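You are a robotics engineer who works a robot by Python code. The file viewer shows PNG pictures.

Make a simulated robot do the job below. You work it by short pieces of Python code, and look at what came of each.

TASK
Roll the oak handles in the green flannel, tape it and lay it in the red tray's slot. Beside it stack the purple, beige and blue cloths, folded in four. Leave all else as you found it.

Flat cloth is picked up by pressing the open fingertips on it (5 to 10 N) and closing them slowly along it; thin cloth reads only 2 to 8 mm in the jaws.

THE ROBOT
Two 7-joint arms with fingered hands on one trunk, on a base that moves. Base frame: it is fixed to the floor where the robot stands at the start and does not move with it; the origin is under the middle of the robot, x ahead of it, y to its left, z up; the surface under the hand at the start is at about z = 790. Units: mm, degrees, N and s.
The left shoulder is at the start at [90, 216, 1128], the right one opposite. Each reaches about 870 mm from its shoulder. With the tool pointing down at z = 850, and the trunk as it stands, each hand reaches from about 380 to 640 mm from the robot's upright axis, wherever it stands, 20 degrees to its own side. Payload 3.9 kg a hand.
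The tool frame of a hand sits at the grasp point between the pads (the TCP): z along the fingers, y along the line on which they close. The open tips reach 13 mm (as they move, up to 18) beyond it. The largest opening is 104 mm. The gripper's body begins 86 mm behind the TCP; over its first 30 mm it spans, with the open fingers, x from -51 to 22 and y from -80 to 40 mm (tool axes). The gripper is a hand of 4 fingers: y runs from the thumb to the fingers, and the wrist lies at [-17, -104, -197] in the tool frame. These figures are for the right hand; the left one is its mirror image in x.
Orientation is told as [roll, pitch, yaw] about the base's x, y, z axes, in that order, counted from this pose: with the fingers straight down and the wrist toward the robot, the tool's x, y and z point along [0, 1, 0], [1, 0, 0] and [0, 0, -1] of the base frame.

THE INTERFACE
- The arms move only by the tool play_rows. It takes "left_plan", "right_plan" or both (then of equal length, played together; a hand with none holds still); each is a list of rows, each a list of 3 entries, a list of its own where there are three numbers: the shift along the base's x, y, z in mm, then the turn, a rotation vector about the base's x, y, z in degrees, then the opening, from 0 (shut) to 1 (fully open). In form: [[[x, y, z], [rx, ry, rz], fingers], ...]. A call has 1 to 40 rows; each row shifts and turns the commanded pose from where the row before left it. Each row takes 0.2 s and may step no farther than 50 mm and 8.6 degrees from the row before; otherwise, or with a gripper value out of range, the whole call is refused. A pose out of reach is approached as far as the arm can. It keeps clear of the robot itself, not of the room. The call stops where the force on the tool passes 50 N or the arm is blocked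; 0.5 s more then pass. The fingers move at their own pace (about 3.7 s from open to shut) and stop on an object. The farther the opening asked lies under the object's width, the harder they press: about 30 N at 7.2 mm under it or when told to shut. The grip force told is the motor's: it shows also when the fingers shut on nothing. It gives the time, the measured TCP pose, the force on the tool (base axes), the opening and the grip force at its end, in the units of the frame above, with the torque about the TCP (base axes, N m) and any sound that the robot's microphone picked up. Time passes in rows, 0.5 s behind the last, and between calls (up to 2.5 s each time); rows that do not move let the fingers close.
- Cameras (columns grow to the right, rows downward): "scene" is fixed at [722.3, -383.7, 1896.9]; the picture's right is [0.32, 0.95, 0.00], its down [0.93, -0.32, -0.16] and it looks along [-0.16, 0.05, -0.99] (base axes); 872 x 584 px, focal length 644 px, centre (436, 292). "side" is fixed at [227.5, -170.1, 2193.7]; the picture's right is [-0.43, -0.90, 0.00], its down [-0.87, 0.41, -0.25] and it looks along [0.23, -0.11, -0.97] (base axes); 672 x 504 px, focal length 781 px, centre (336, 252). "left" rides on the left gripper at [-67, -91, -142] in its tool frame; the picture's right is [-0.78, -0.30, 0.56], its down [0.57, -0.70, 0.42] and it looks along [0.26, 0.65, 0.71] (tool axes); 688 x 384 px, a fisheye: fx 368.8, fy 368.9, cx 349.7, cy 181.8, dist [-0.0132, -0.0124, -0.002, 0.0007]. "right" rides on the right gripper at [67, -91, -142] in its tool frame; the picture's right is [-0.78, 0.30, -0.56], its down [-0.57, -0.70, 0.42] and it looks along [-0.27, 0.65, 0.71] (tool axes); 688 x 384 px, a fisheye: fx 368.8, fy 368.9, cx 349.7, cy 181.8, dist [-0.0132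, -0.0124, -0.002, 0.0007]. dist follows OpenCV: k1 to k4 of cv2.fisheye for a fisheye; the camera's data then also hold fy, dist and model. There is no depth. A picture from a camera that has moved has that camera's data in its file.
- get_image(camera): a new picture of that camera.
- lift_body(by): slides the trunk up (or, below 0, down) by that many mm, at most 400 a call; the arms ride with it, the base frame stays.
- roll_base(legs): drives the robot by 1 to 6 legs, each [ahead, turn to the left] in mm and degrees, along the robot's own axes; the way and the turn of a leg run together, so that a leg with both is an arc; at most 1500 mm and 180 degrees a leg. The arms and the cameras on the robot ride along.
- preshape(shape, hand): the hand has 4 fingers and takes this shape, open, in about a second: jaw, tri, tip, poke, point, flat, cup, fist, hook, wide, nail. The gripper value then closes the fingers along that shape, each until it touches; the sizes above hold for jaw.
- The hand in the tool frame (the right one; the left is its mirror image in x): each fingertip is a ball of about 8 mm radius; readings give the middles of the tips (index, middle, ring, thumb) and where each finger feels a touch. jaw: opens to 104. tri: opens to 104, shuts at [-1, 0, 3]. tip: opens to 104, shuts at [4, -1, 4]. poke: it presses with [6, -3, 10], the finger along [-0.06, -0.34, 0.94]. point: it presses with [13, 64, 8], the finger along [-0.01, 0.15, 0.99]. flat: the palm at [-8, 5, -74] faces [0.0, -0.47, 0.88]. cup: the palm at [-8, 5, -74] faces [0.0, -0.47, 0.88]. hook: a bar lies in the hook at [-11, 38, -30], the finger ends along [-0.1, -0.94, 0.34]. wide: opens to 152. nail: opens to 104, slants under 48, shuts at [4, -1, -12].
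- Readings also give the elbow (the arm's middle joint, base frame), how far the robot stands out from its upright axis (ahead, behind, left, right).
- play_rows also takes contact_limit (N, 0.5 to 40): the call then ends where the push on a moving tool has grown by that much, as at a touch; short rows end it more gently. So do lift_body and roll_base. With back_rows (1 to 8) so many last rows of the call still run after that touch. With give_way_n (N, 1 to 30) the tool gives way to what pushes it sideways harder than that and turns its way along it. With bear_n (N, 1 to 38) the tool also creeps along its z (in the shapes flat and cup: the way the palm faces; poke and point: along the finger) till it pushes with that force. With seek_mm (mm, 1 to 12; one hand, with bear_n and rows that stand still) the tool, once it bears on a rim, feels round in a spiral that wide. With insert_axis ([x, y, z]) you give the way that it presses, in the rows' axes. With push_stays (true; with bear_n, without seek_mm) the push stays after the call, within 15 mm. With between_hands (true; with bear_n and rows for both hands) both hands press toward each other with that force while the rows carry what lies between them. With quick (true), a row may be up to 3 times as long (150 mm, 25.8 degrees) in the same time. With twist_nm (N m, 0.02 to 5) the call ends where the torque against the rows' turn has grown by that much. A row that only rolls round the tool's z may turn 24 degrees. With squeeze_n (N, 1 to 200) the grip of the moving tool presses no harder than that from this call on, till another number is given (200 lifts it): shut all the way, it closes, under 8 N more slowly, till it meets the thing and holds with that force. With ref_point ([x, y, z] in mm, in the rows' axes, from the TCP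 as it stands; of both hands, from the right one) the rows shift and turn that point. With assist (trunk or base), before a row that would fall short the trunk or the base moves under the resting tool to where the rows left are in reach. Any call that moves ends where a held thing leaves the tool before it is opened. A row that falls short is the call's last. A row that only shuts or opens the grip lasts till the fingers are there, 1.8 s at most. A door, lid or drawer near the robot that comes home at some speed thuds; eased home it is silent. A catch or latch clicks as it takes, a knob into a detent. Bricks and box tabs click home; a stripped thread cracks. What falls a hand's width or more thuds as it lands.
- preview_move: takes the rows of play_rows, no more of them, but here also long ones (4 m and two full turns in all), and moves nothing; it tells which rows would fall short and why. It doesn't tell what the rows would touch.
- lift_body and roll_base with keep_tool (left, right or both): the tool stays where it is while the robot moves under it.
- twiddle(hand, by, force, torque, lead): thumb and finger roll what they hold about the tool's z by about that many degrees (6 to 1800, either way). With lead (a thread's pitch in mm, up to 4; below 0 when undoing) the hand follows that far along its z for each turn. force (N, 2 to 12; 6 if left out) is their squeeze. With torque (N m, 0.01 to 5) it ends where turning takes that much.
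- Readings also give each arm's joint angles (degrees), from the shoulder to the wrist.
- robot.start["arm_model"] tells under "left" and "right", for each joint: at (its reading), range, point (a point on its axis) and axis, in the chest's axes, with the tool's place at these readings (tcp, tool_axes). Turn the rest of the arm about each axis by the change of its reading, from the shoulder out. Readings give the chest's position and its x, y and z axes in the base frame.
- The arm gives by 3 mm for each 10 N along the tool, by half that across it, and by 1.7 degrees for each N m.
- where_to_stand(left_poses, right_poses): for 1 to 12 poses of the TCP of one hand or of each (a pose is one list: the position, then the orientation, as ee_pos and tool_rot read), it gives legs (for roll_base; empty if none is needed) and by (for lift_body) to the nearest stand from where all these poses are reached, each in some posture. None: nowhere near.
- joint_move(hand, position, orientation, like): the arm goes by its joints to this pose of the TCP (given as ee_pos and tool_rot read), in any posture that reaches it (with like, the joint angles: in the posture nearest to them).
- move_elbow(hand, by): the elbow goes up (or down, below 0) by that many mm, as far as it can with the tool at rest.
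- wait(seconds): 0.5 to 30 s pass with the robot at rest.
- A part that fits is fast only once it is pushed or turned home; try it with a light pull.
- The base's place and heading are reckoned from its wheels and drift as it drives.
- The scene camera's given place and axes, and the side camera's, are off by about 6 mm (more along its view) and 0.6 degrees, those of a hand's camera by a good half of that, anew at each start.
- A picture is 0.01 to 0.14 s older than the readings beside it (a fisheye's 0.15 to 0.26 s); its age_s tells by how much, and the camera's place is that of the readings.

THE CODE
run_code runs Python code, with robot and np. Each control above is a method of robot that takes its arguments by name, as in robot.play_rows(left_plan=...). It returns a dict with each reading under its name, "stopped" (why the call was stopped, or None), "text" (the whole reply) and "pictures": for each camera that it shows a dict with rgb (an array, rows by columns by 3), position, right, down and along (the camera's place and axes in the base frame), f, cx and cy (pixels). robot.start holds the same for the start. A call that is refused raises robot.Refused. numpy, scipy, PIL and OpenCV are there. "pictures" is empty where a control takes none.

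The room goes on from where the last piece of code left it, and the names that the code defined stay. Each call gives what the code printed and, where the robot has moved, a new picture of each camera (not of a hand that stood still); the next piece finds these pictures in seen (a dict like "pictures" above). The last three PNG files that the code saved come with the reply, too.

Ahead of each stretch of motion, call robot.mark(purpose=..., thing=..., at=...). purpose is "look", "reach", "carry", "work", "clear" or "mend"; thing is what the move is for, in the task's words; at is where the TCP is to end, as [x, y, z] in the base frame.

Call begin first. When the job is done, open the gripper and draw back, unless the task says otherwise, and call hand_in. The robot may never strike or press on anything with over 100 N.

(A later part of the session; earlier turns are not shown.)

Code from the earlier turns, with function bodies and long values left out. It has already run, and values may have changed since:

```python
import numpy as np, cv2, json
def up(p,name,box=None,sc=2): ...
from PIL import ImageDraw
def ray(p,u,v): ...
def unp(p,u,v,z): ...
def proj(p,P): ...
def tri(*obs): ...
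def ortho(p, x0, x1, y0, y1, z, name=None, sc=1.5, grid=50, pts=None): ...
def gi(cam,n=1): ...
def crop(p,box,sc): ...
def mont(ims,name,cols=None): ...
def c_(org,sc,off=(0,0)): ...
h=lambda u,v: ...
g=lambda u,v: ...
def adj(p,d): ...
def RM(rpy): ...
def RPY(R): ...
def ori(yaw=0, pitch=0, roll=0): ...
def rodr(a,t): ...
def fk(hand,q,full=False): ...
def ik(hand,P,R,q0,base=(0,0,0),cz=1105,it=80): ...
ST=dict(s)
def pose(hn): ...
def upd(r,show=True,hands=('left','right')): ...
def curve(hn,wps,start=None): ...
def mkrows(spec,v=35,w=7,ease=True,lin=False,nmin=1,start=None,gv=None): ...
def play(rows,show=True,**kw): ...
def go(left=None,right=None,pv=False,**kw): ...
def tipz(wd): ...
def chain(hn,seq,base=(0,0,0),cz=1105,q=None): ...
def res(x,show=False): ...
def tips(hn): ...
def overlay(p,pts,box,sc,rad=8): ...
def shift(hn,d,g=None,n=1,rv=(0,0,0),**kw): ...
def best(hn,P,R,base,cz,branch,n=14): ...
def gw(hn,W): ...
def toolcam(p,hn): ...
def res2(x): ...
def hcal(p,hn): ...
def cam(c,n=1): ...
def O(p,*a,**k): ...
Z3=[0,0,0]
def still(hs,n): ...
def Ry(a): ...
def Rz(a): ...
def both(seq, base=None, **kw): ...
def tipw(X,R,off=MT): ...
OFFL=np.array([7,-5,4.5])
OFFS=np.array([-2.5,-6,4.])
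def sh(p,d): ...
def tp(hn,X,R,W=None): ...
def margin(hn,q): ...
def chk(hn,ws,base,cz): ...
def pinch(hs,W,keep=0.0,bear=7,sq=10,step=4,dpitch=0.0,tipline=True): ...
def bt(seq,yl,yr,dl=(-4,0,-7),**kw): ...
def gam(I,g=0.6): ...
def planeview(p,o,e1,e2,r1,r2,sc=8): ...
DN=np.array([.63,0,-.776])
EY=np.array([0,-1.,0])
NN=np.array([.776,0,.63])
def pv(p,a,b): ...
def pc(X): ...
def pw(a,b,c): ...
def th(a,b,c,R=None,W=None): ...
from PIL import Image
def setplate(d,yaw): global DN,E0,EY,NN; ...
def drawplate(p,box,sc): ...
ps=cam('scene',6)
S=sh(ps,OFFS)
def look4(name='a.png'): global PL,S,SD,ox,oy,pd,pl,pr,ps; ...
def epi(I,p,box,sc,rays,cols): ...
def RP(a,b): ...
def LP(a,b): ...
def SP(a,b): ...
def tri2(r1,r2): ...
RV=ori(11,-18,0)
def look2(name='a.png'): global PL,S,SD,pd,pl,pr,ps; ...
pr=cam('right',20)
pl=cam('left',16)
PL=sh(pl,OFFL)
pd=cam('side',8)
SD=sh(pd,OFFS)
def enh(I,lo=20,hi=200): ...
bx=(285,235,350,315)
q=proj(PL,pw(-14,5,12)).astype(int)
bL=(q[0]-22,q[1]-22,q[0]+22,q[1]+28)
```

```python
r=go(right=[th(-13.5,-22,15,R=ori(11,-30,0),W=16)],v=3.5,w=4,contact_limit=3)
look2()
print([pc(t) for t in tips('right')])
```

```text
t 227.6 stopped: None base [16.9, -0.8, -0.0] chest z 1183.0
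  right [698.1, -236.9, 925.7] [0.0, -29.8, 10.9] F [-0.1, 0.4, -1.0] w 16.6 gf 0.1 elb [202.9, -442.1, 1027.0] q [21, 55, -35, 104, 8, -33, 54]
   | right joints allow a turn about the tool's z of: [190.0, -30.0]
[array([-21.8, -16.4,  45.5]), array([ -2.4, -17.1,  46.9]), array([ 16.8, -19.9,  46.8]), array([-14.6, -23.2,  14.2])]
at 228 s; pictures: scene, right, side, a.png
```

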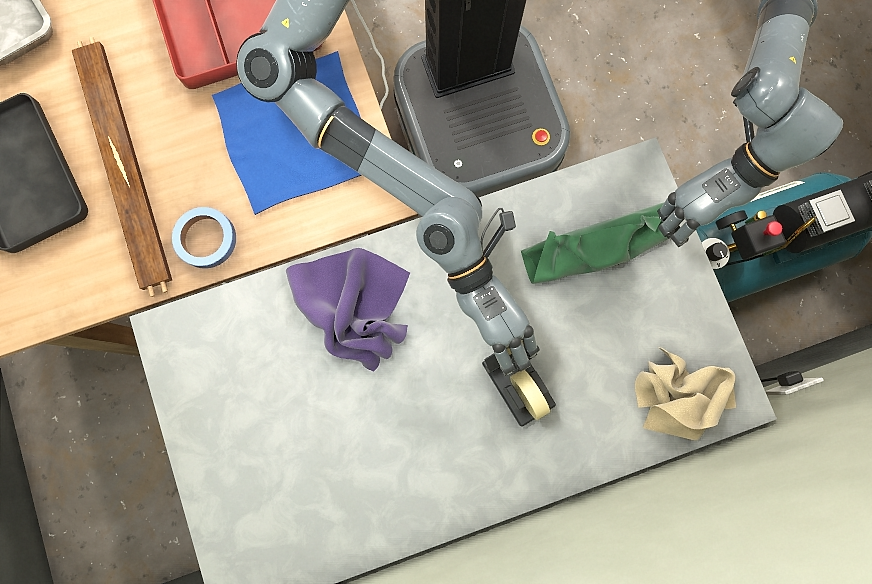

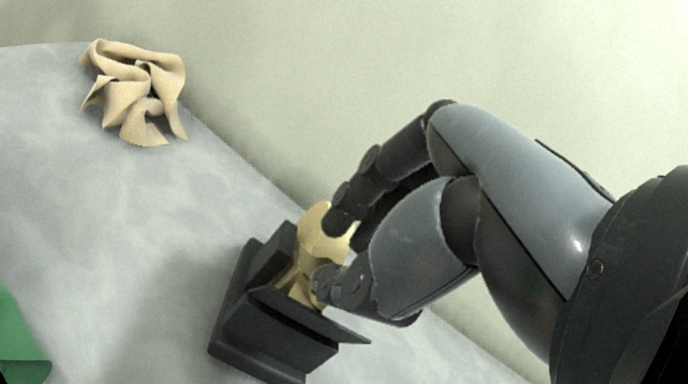

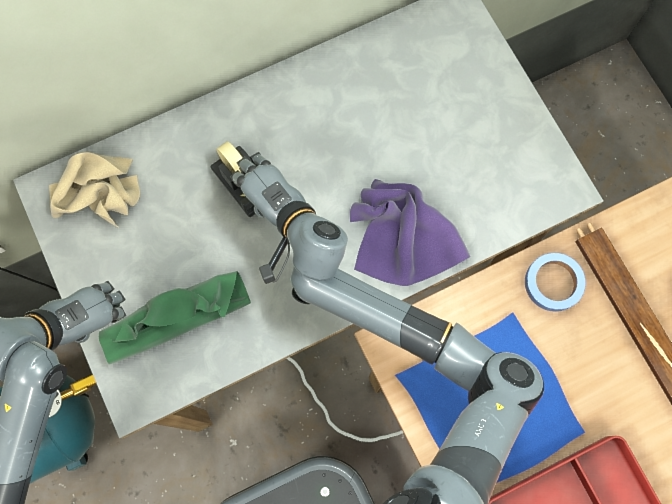

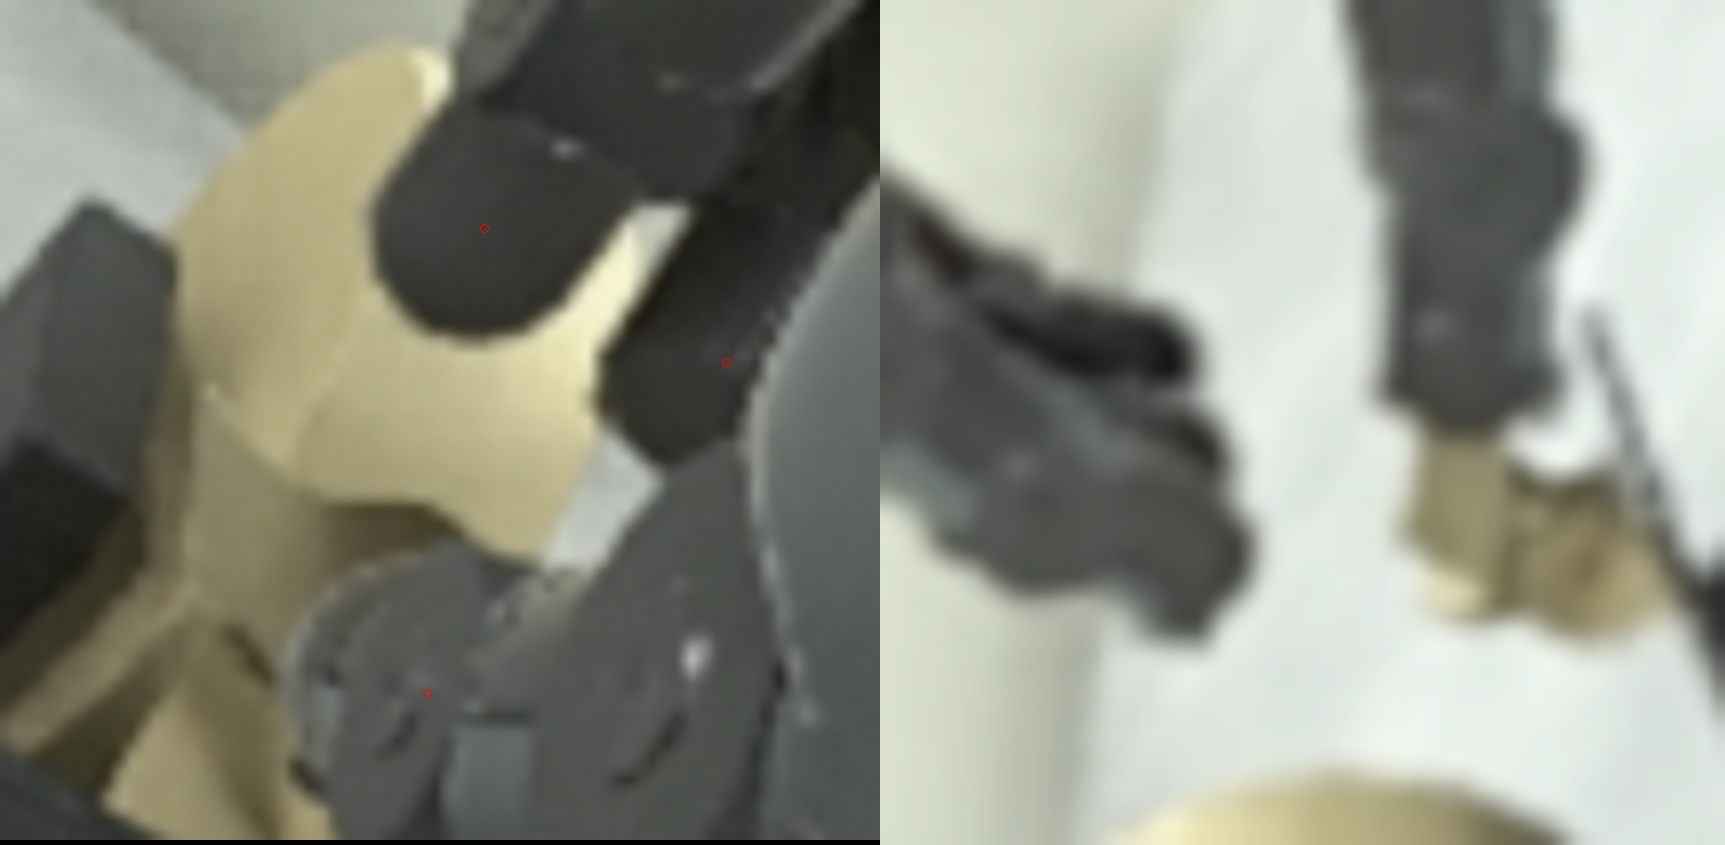

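```python
P,R=pose('right');yv=R[:,1]
rows=[[(-yv*2).tolist(),Z3,gw('right',12.5)],[(-yv*3).tolist(),Z3,0.0],[(-yv*2).tolist(),Z3,0.0]]+[[Z3,Z3,0.0]]*5
r=play({'right_plan':rows},squeeze_n=15)
look2()
print([pc(t) for t in tips('right')],ST['right_fingertips'])
```

```text
t 229.4 stopped: None base [16.9, -0.8, -0.0] chest z 1183.0
  right [692.5, -238.4, 922.4] [0.0, -29.9, 10.9] F [-0.2, 0.2, -0.7] w 0.0 gf 15.9 elb [198.0, -443.1, 1025.8] q [20, 55, -35, 104, 8, -33, 54]
   | left_mean force: [-0.08, -0.03, -0.27]
   | right_mean force: [-0.2, 0.34, -0.77]
   | right joints allow a turn about the tool's z of: [190.0, -30.0]
[array([-20.6, -20.7,  26.5]), array([ -3.2, -20.8,  25.1]), array([ 15.7, -24.2,  24.3]), array([-12.3, -21. ,  18.5])] [[7.0, 2.4, 3.2], [-10.4, 1.0, 3.4], [-29.3, -0.3, 0.1], [-1.3, -5.6, 4.2]]
at 230 s; pictures: scene, right, side, a.png
```

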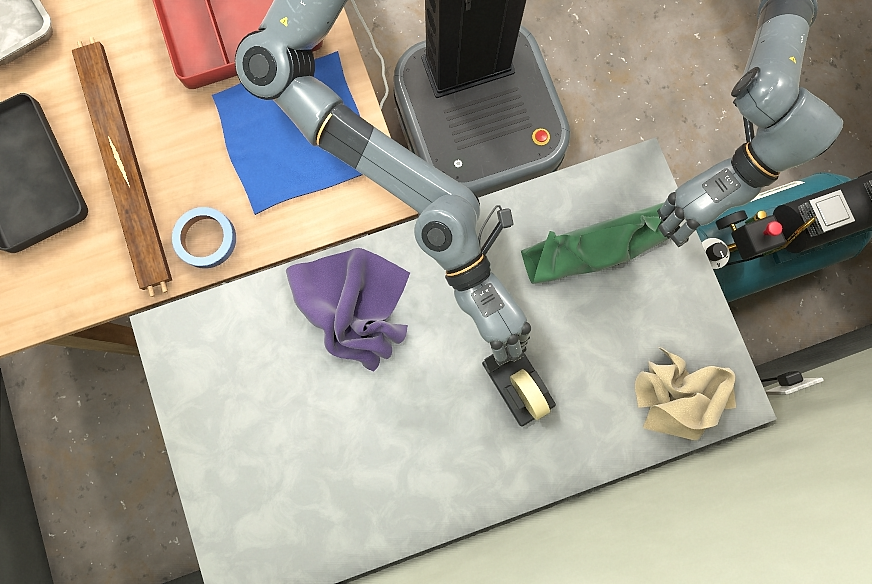

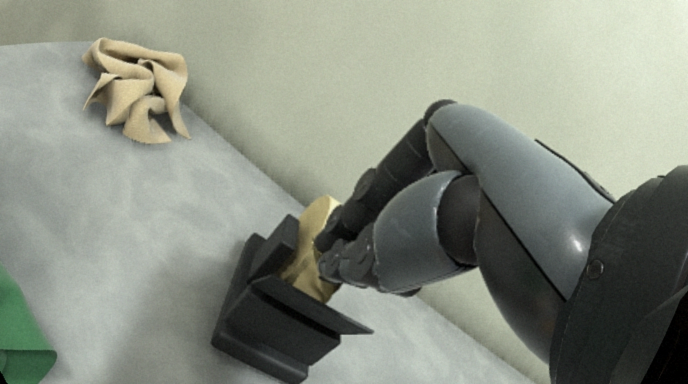

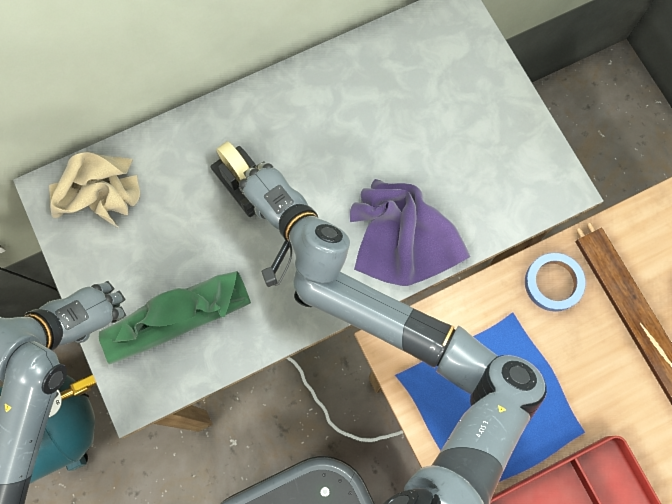

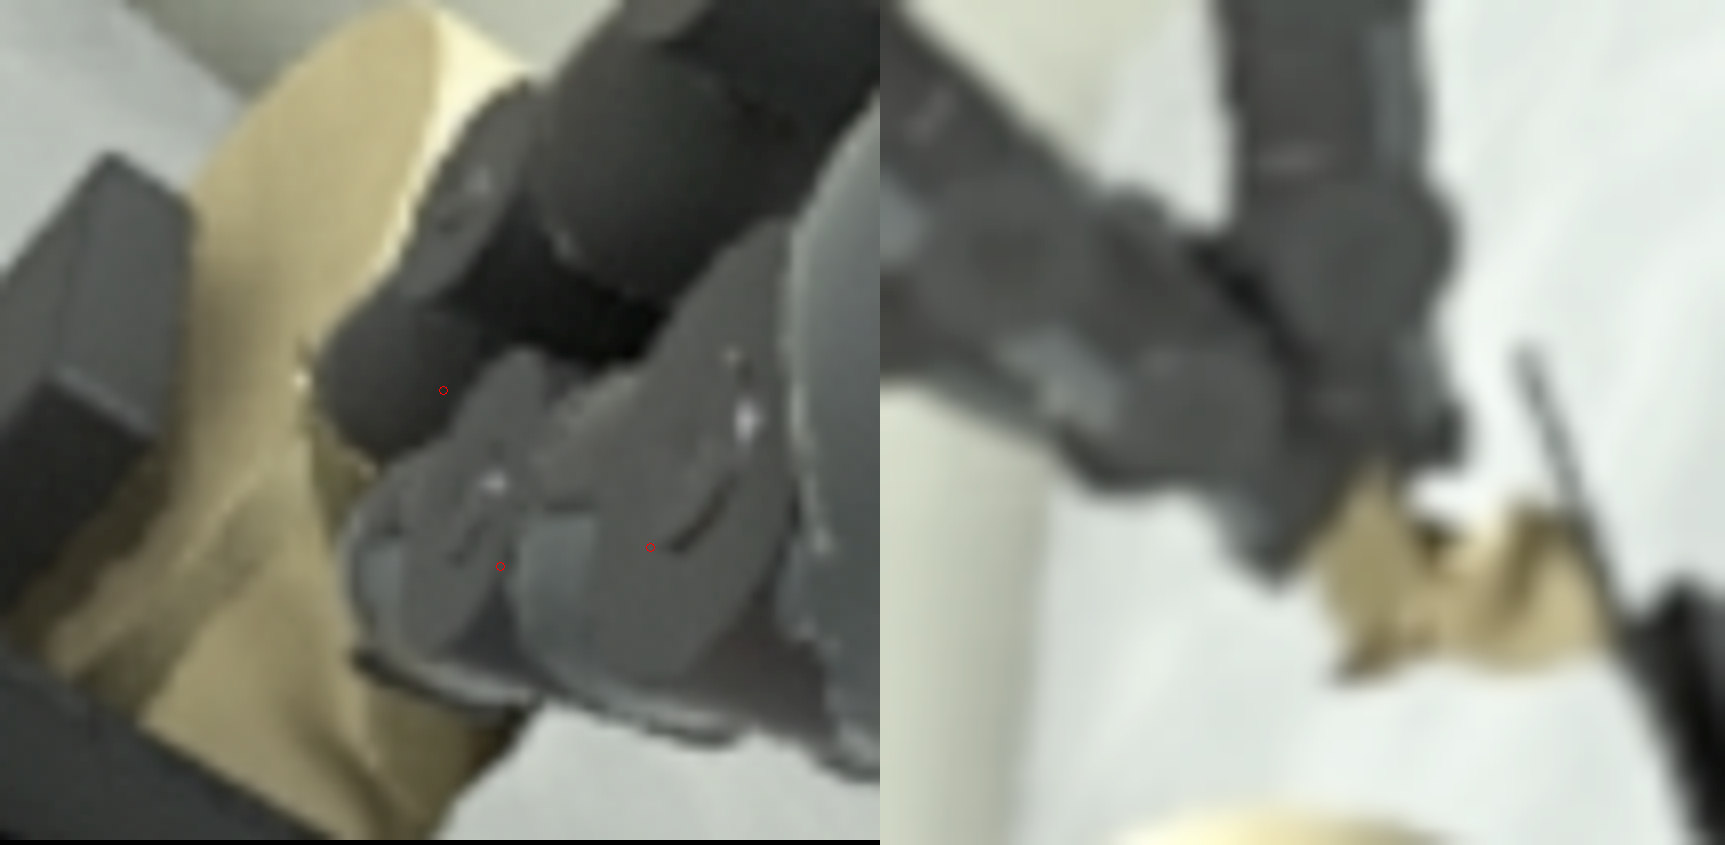

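```python
def pz(a,b,c,R): return (pw(a,b,c)-R@np.array([0,-2,4.]),R,0.0)
robot.mark(purpose='work',thing='tape strip: peel it off the dispenser',at=np.round(pw(-4,-5,66)).tolist())
r=go(right=[pz(-8,-19,33,ori(11,-16,0)),pz(-6,-15,43,ori(11,-6,0))],v=3,w=4,contact_limit=3)
F=np.array(ST['right_force']);print(np.round([F@EY,F@DN,F@NN],1),pc(pose('right')[0]))
look2()
```

```text
t 231.9 stopped: None base [16.9, -0.8, -0.0] chest z 1184.2
  right [715.2, -241.2, 930.6] [0.0, -6.1, 11.3] F [-0.1, 0.0, -0.2] w 0.0 gf 15.6 elb [279.1, -434.1, 1103.1] q [46, 59, -48, 95, 48, -52, 37]
   | right joints allow a turn about the tool's z of: [130.0, -90.0]
[-0.   0.1 -0.2] [ -6.5 -16.9  46.7]
at 232 s; pictures: scene, right, side, a.png
```

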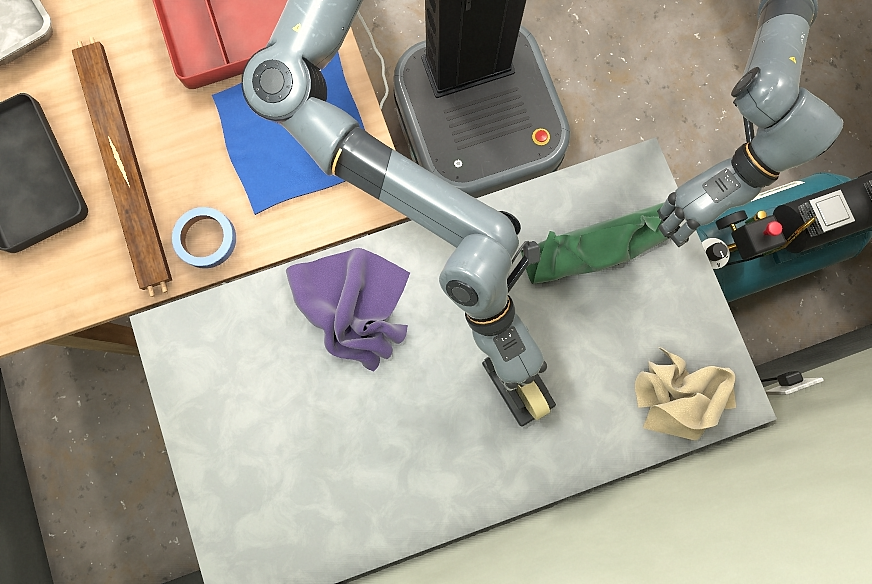

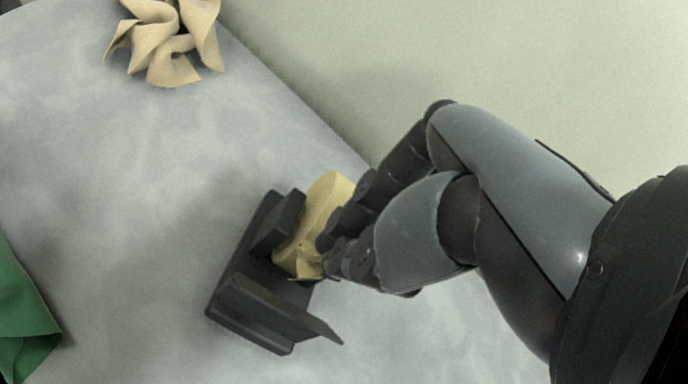

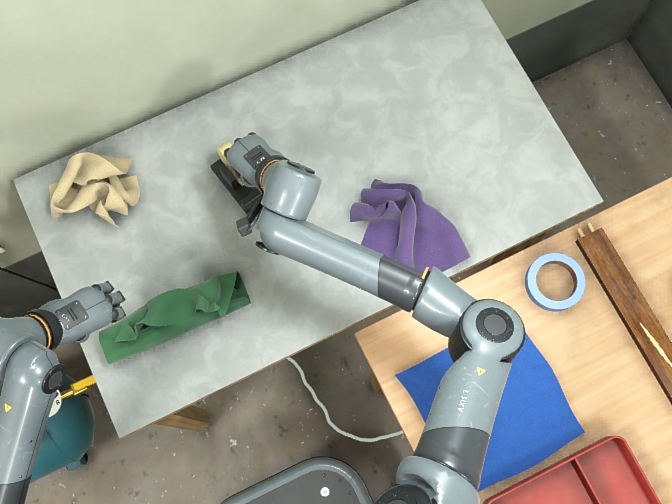

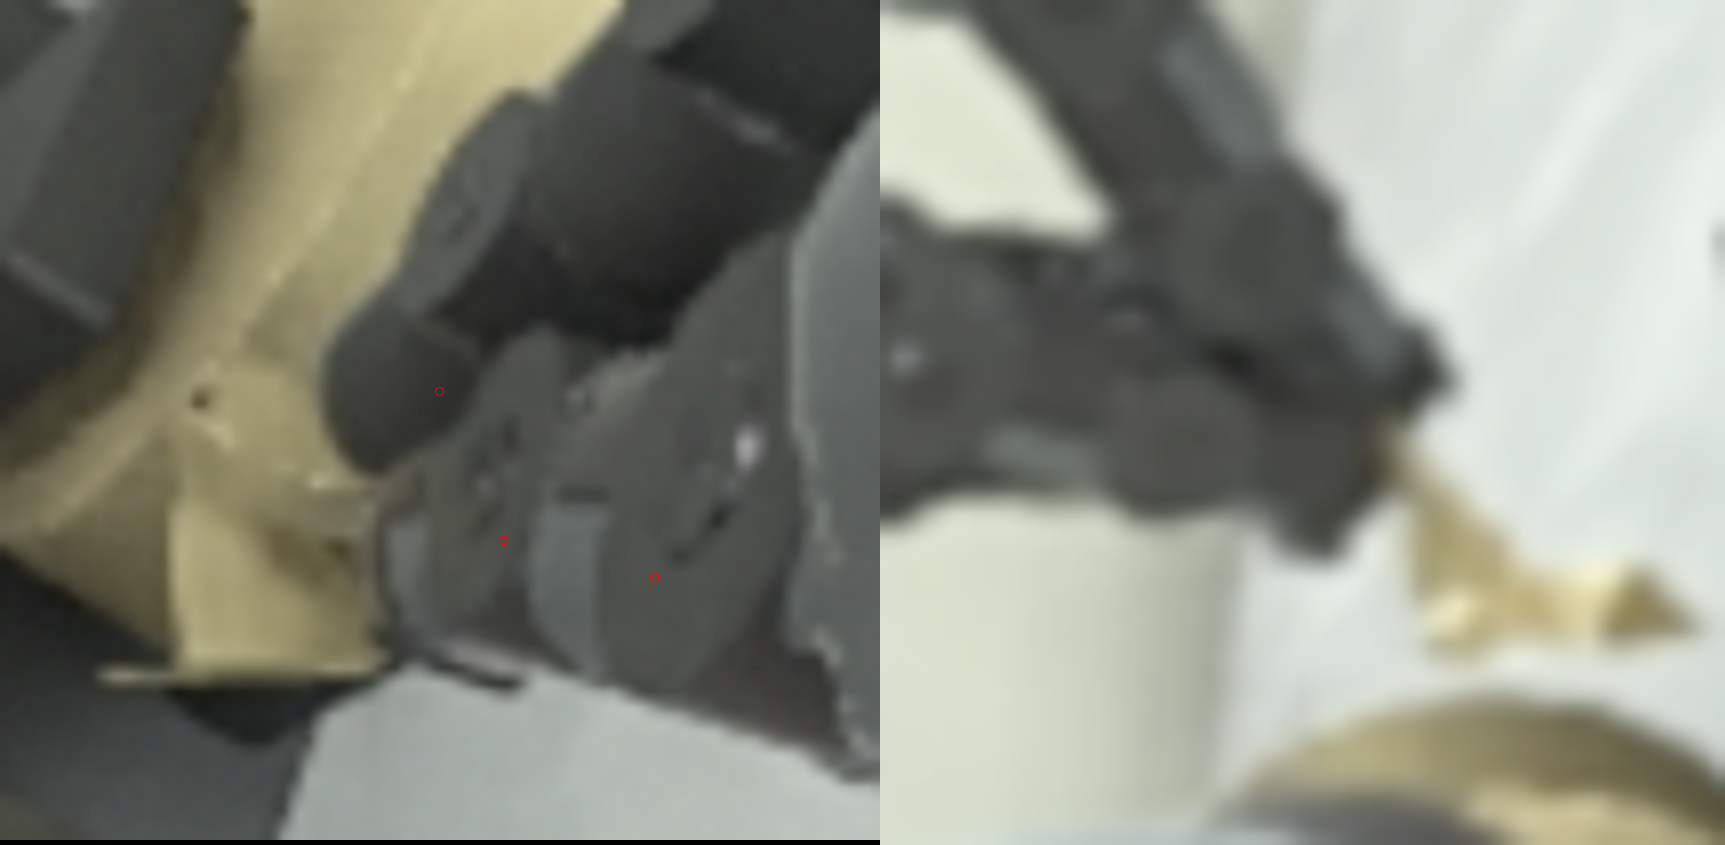

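```python
robot.mark(purpose='carry',thing='tape strip to the green flannel roll',at=[610,-50,925])
r=go(right=[(np.array([690,-215,955.]),ori(8,-12,0),0.0),(np.array([610,-50,925.]),ori(0,-30,0),0.0)],v=18,w=4)
def lookT(name='a.png',X=None,h=45):
    global pl,pr,ps,pd,PL,S,SD,bxs
    pl=cam('left',10); pr=cam('right',10); ps=cam('scene',6); pd=cam('side',6)
    PL=sh(pl,OFFL);S=sh(ps,OFFS);SD=sh(pd,OFFS)
    if X is None:
        P,R=pose('right');X=P+R@np.array([0,-10,25.])
    ims=[];bxs={}
    for nm,p,n in(('l',PL,800),('r',pr,800),('s',S,600),('d',SD,600)):
        q=proj(p,X);w=int(h*p['f']/np.linalg.norm(np.array(p['position'])-X))+2
        b=(int(q[0])-w,int(q[1])-w,int(q[0])+w,int(q[1])+w);bxs[nm]=(p,b,n/(2*w))
        ims.append(gam(crop(p,b,n/(2*w)),0.8))
    mont(ims,name,2)
def PT(k,a,b):
    p,bx,sc=bxs[k];offs={'l':(0,0),'r':(800,0),'s':(0,800),'d':(600,800)}[k]
    return (p,bx[0]+(a-offs[0])/sc,bx[1]+(b-offs[1])/sc)
lookT()
```

```text
t 235.4 stopped: None base [16.9, -0.8, -0.0] chest z 1183.3
  right [610.1, -50.2, 924.7] [-0.1, -30.0, -0.2] F [0.0, 0.3, -0.7] w 0.0 gf 15.2 elb [261.1, -369.1, 996.0] q [33, 39, -60, 114, -18, -73, 80]
   | right joints allow a turn about the tool's z of: [90.0, -90.0]
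at 235 s; pictures: scene, right, side, a.png
```

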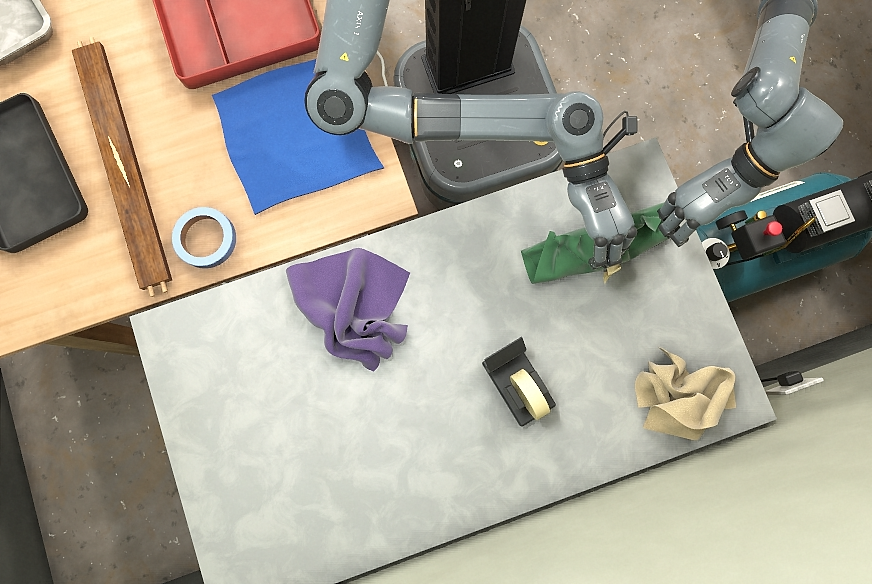

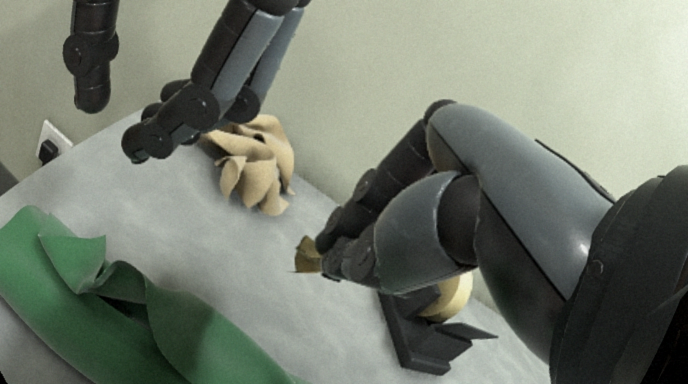

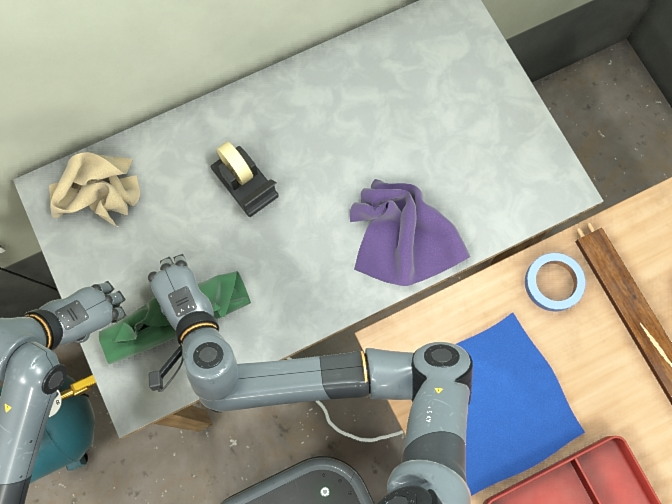

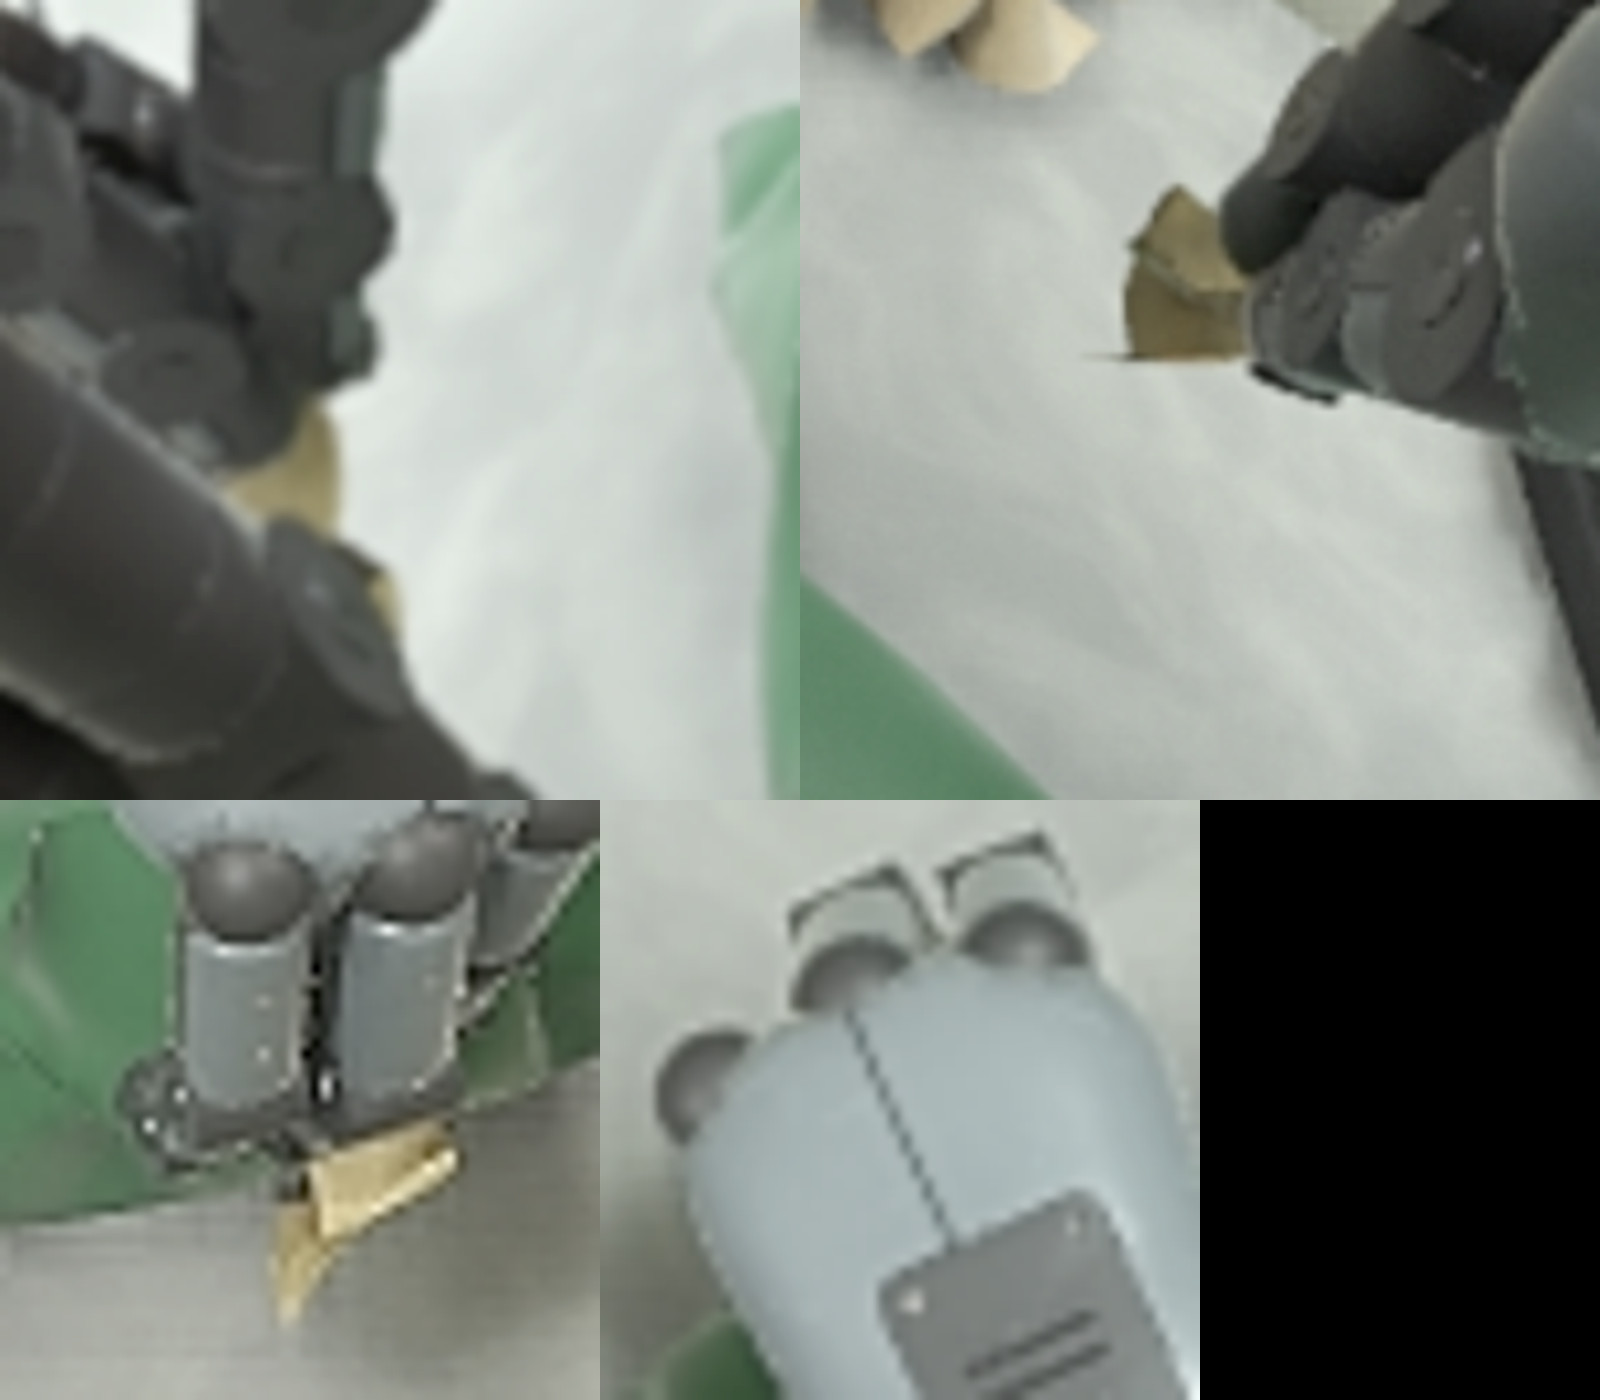

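```python
P,R=pose('right')
def tl(X): return np.round(R.T@(np.array(X)-P),1)
ps=cam('scene',16);S=sh(ps,OFFS);pr=cam('right',16)
bS=(596,252,630,290);bR=(285,228,335,282)
rp={'A':(1180,185),'B':(1130,245),'C':(1125,300),'D':(1130,358),'E':(1085,355),'F':(1250,360),'G':(1200,302)}
cols=[(255,0,255),(0,255,255),(255,128,0),(0,0,255),(255,255,255),(0,0,0),(255,0,0)]
I=gam(crop(ps,bS,22),0.9);d=ImageDraw.Draw(I);J=gam(crop(pr,bR,15),0.6);e=ImageDraw.Draw(J)
for (k,ab),c in zip(rp.items(),cols):
    p_,u_,v_=PT('r',*ab);o,v=ray(pr,u_,v_);t0=(P-o)@v
    pts=[proj(S,o+v*t) for t in np.arange(t0-10,t0+61,10)]
    xy=[((q[0]-bS[0])*22,(q[1]-bS[1])*22) for q in pts];d.line(xy,fill=c)
    for q in xy: d.ellipse([q[0]-2,q[1]-2,q[0]+2,q[1]+2],fill=c)
    x,y=(u_-bR[0])*15,(v_-bR[1])*15;e.ellipse([x-5,y-5,x+5,y+5],outline=c)
    print(k,[tl(o+v*t).tolist() for t in (t0+10,t0+30,t0+50)])
for t in tips('right'):
    q=proj(S,t);d.ellipse([(q[0]-bS[0])*22-6,(q[1]-bS[1])*22-6,(q[0]-bS[0])*22+6,(q[1]-bS[1])*22+6],outline=(255,255,0))
mont([I,J],'a.png')
```

```text
A [[16.6, 5.7, 13.8], [11.5, 15.7, 30.3], [6.4, 25.7, 46.9]]
B [[17.7, -1.9, 18.0], [12.7, 7.4, 35.0], [7.7, 16.6, 52.0]]
C [[15.1, -7.0, 19.8], [9.8, 1.7, 37.0], [4.5, 10.4, 54.2]]
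D [[11.5, -12.2, 21.0], [5.8, -4.0, 38.4], [0.2, 4.1, 55.7]]
E [[15.8, -14.1, 22.5], [10.6, -6.1, 40.1], [5.4, 1.9, 57.6]]
F [[0.4, -7.2, 15.8], [-6.4, 1.4, 32.6], [-13.2, 10.1, 49.3]]
G [[8.0, -3.8, 16.8], [2.1, 5.2, 33.6], [-3.9, 14.2, 50.4]]
at 235 s; pictures: a.png
```

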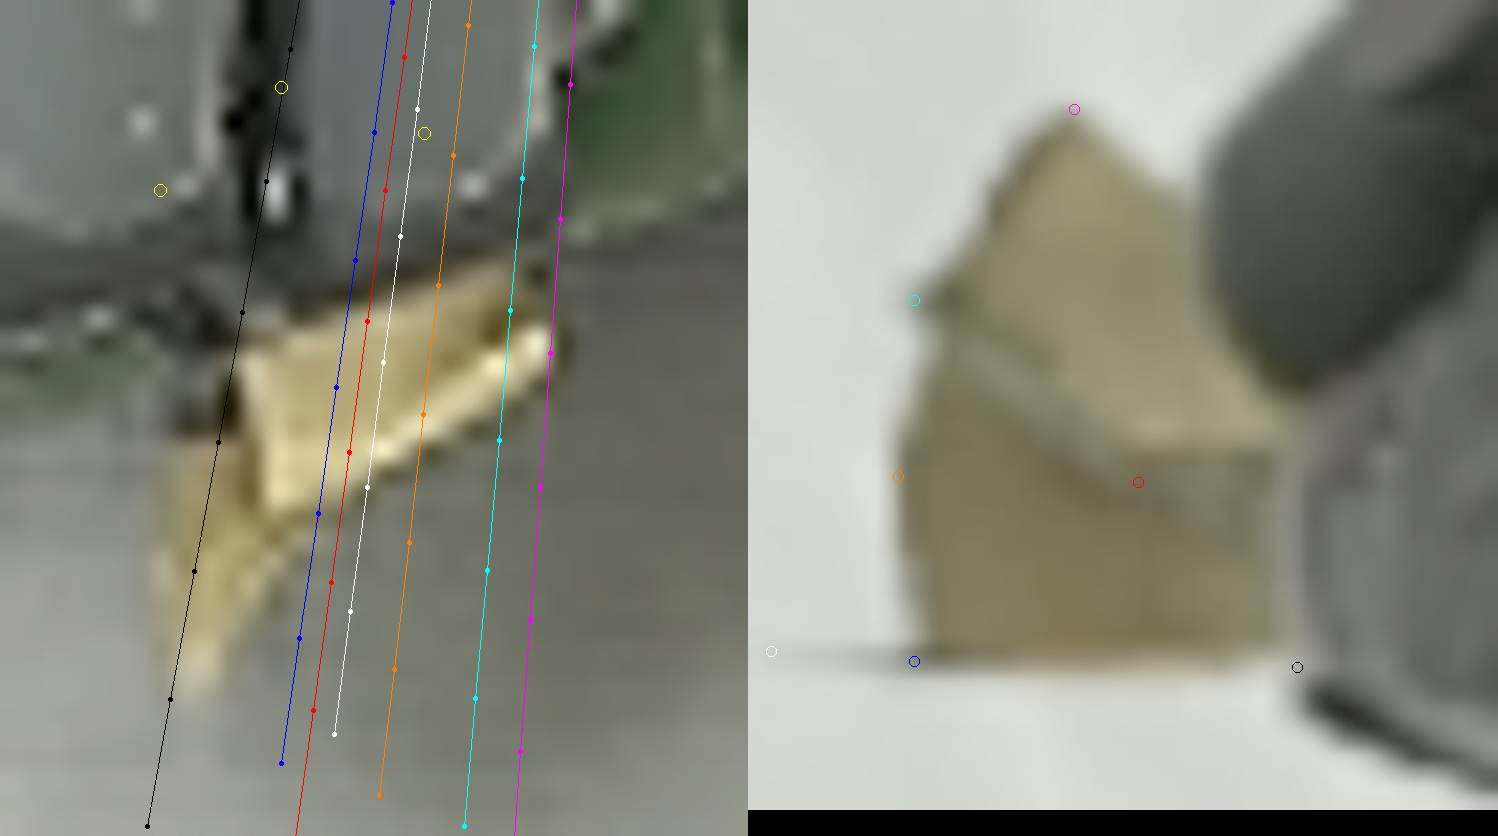

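```python
pl=cam('left',8);PL=sh(pl,OFFL)
mont([O(PL,510,640,-170,130,842,sc=4,grid=20),O(pr,510,640,-170,130,842,sc=4,grid=20)],'a.png',1)
mont([gam(crop(pl,(340,20,560,340),4),0.9),gam(crop(pr,(0,190,320,384),3),0.8)],'b.png')
```

```text
at 235 s; pictures: a.png, b.png
```

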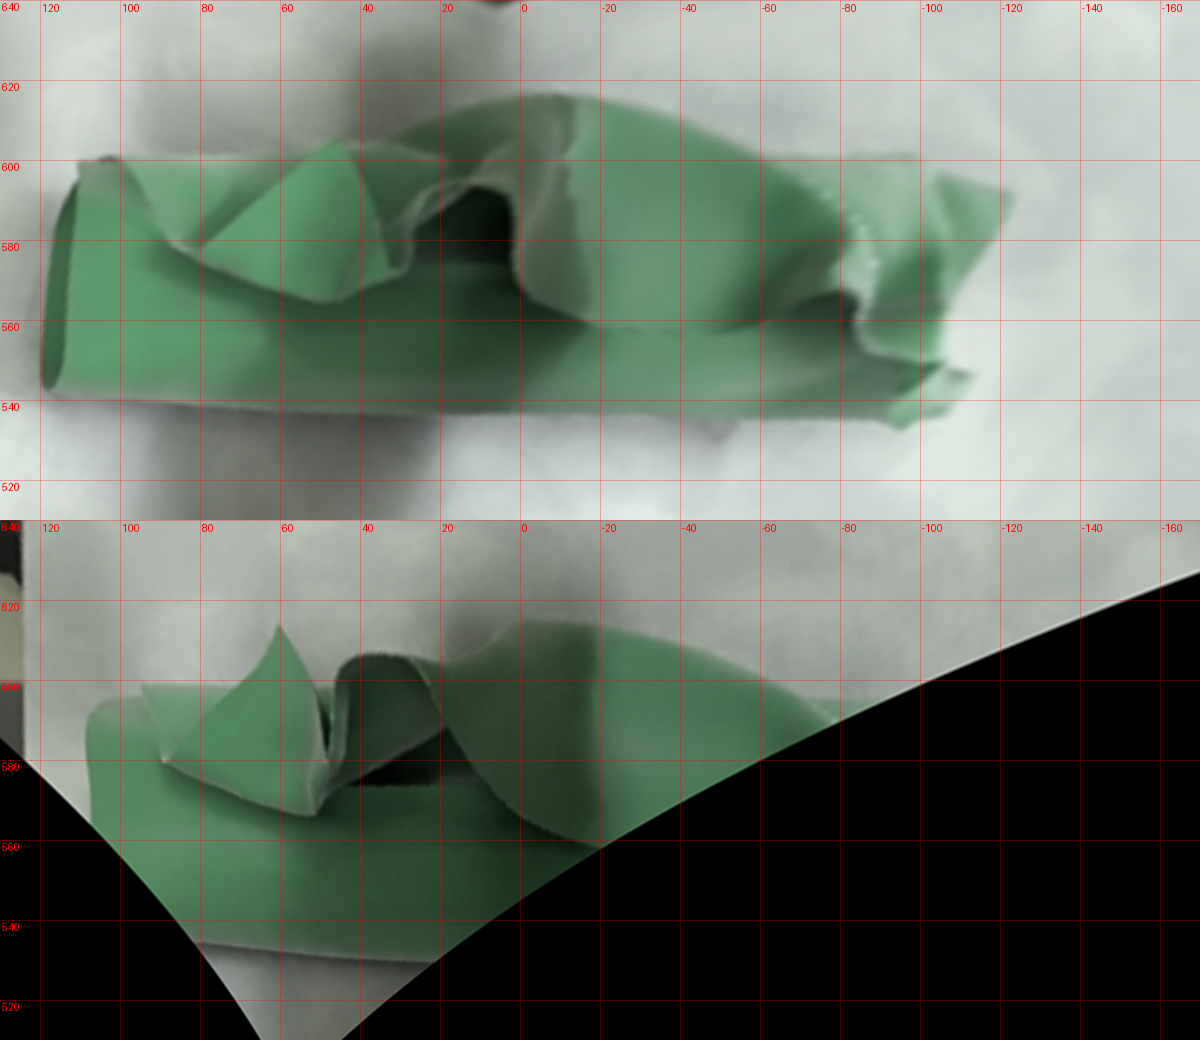

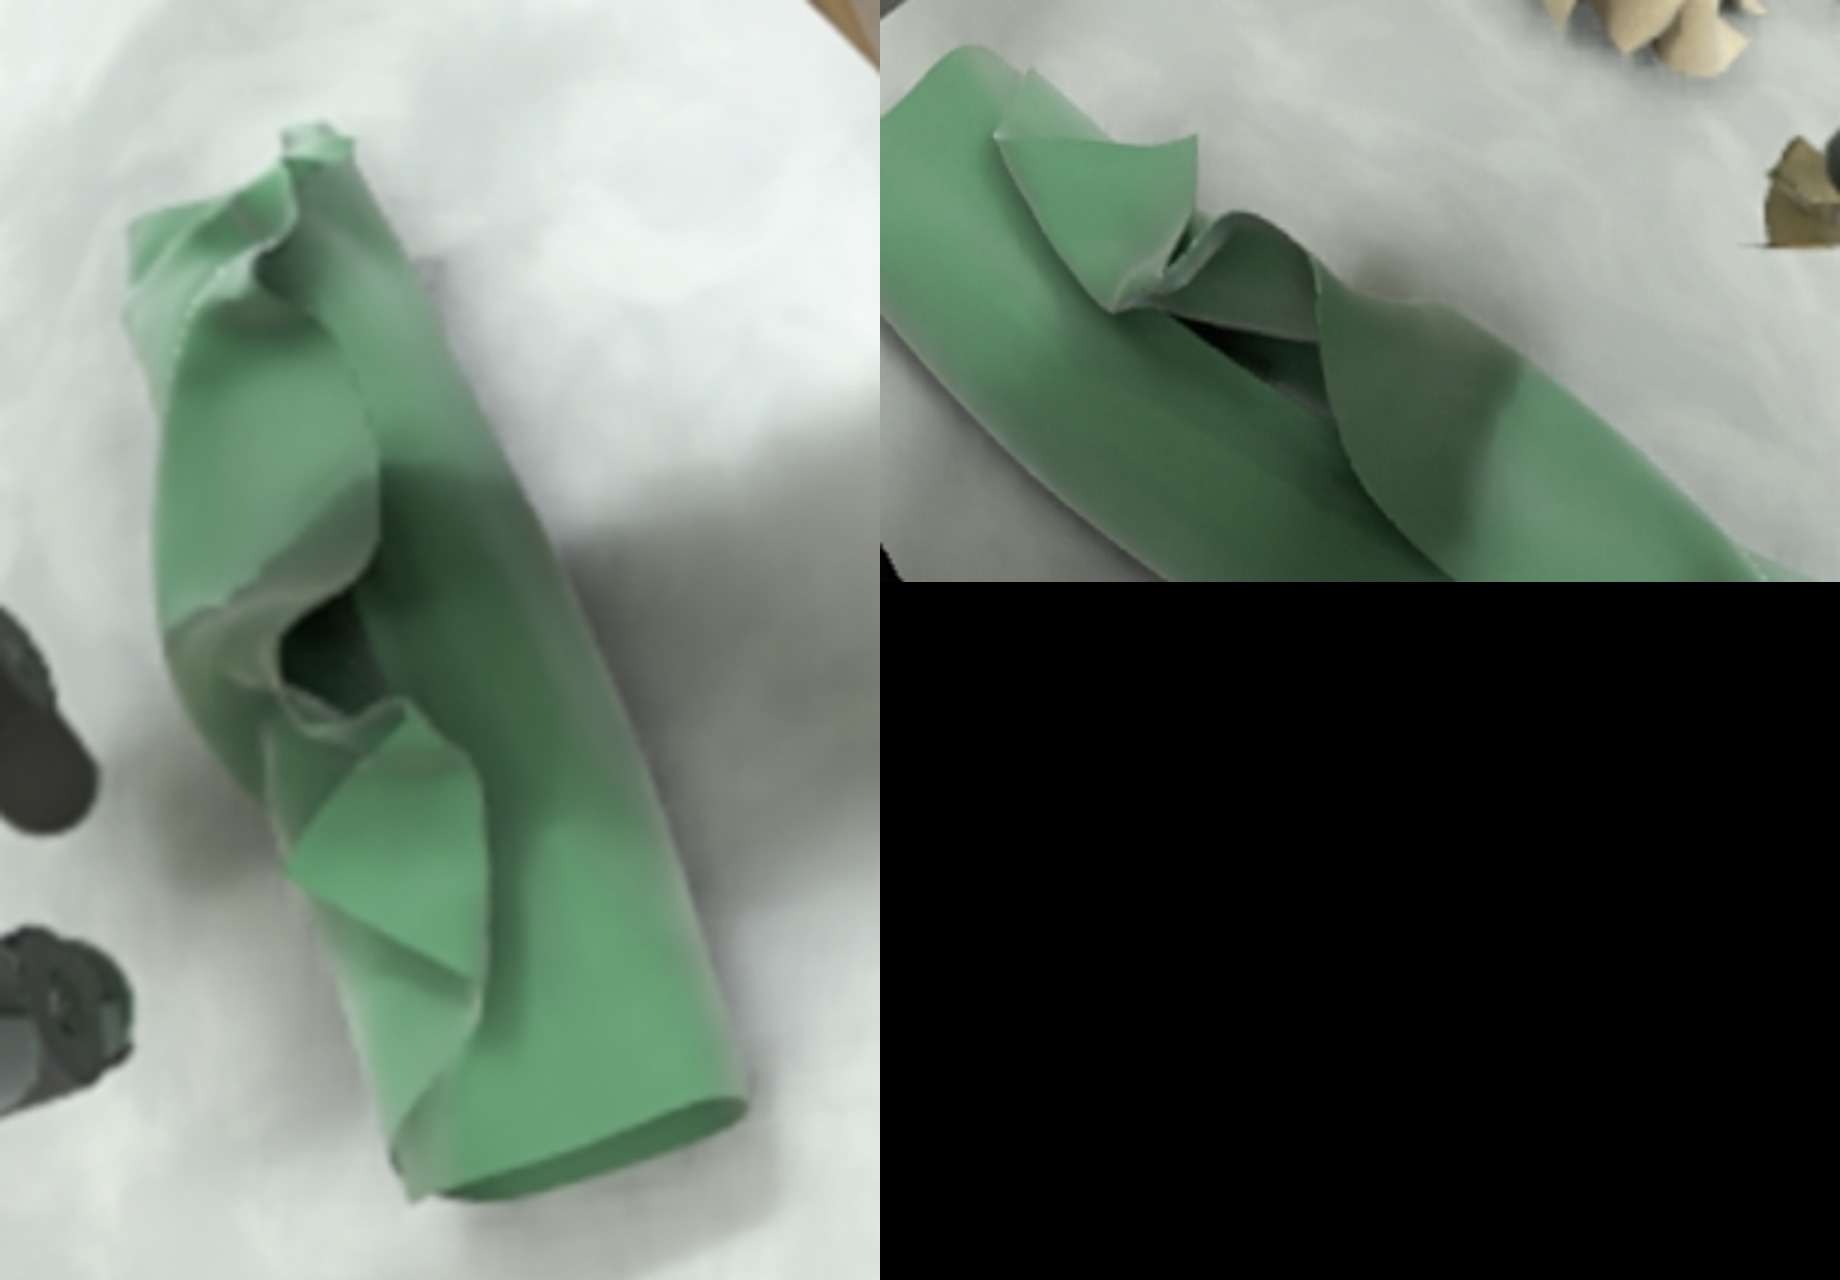

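```python
RL=ori(-80,0,10)
def Lw(X,R=None,g=None): return (np.array(X,float)-OFFL,RL if R is None else R,g)
robot.mark(purpose='work',thing='turned-back corner of the green flannel',at=[533,66,852])
r=go(left=[Lw([622,66,885],g=gw('left',4)),Lw([626,62,862],g=gw('left',4))],v=16)
r=go(left=[Lw([608,62,859.5]),Lw([575,62,860]),Lw([552,62,859]),Lw([536,62,854])],v=7,contact_limit=5)
pl=cam('left',6);PL=sh(pl,OFFL);pr=cam('right',6)
mont([gam(crop(pl,(300,0,620,384),2.5),0.9),gam(crop(pr,(0,100,320,384),3),0.8)],'b.png')
```

```text
t 237.1 stopped: None base [16.9, -0.8, -0.0] chest z 1183.3
  left [619.1, 66.9, 857.7] [10.2, 0.1, -80.2] F [-0.2, 0.0, -0.2] w 3.9 gf 0.0 elb [279.9, 333.1, 989.2] q [34, 30, -31, 96, 61, -72, -42]
   | left joints allow a turn about the tool's z of: [150.0, -60.0]
t 241.4 stopped: None base [16.9, -0.8, -0.0] chest z 1183.3
  left [529.4, 67.4, 848.9] [9.9, -0.3, -79.8] F [-0.1, -0.3, -0.5] w 4.8 gf 0.1 elb [215.1, 368.0, 963.9] q [20, 35, -32, 117, 55, -73, -34]
   | left joints allow a turn about the tool's z of: [130.0, -70.0]
at 241 s; pictures: scene, left, side, b.png
```

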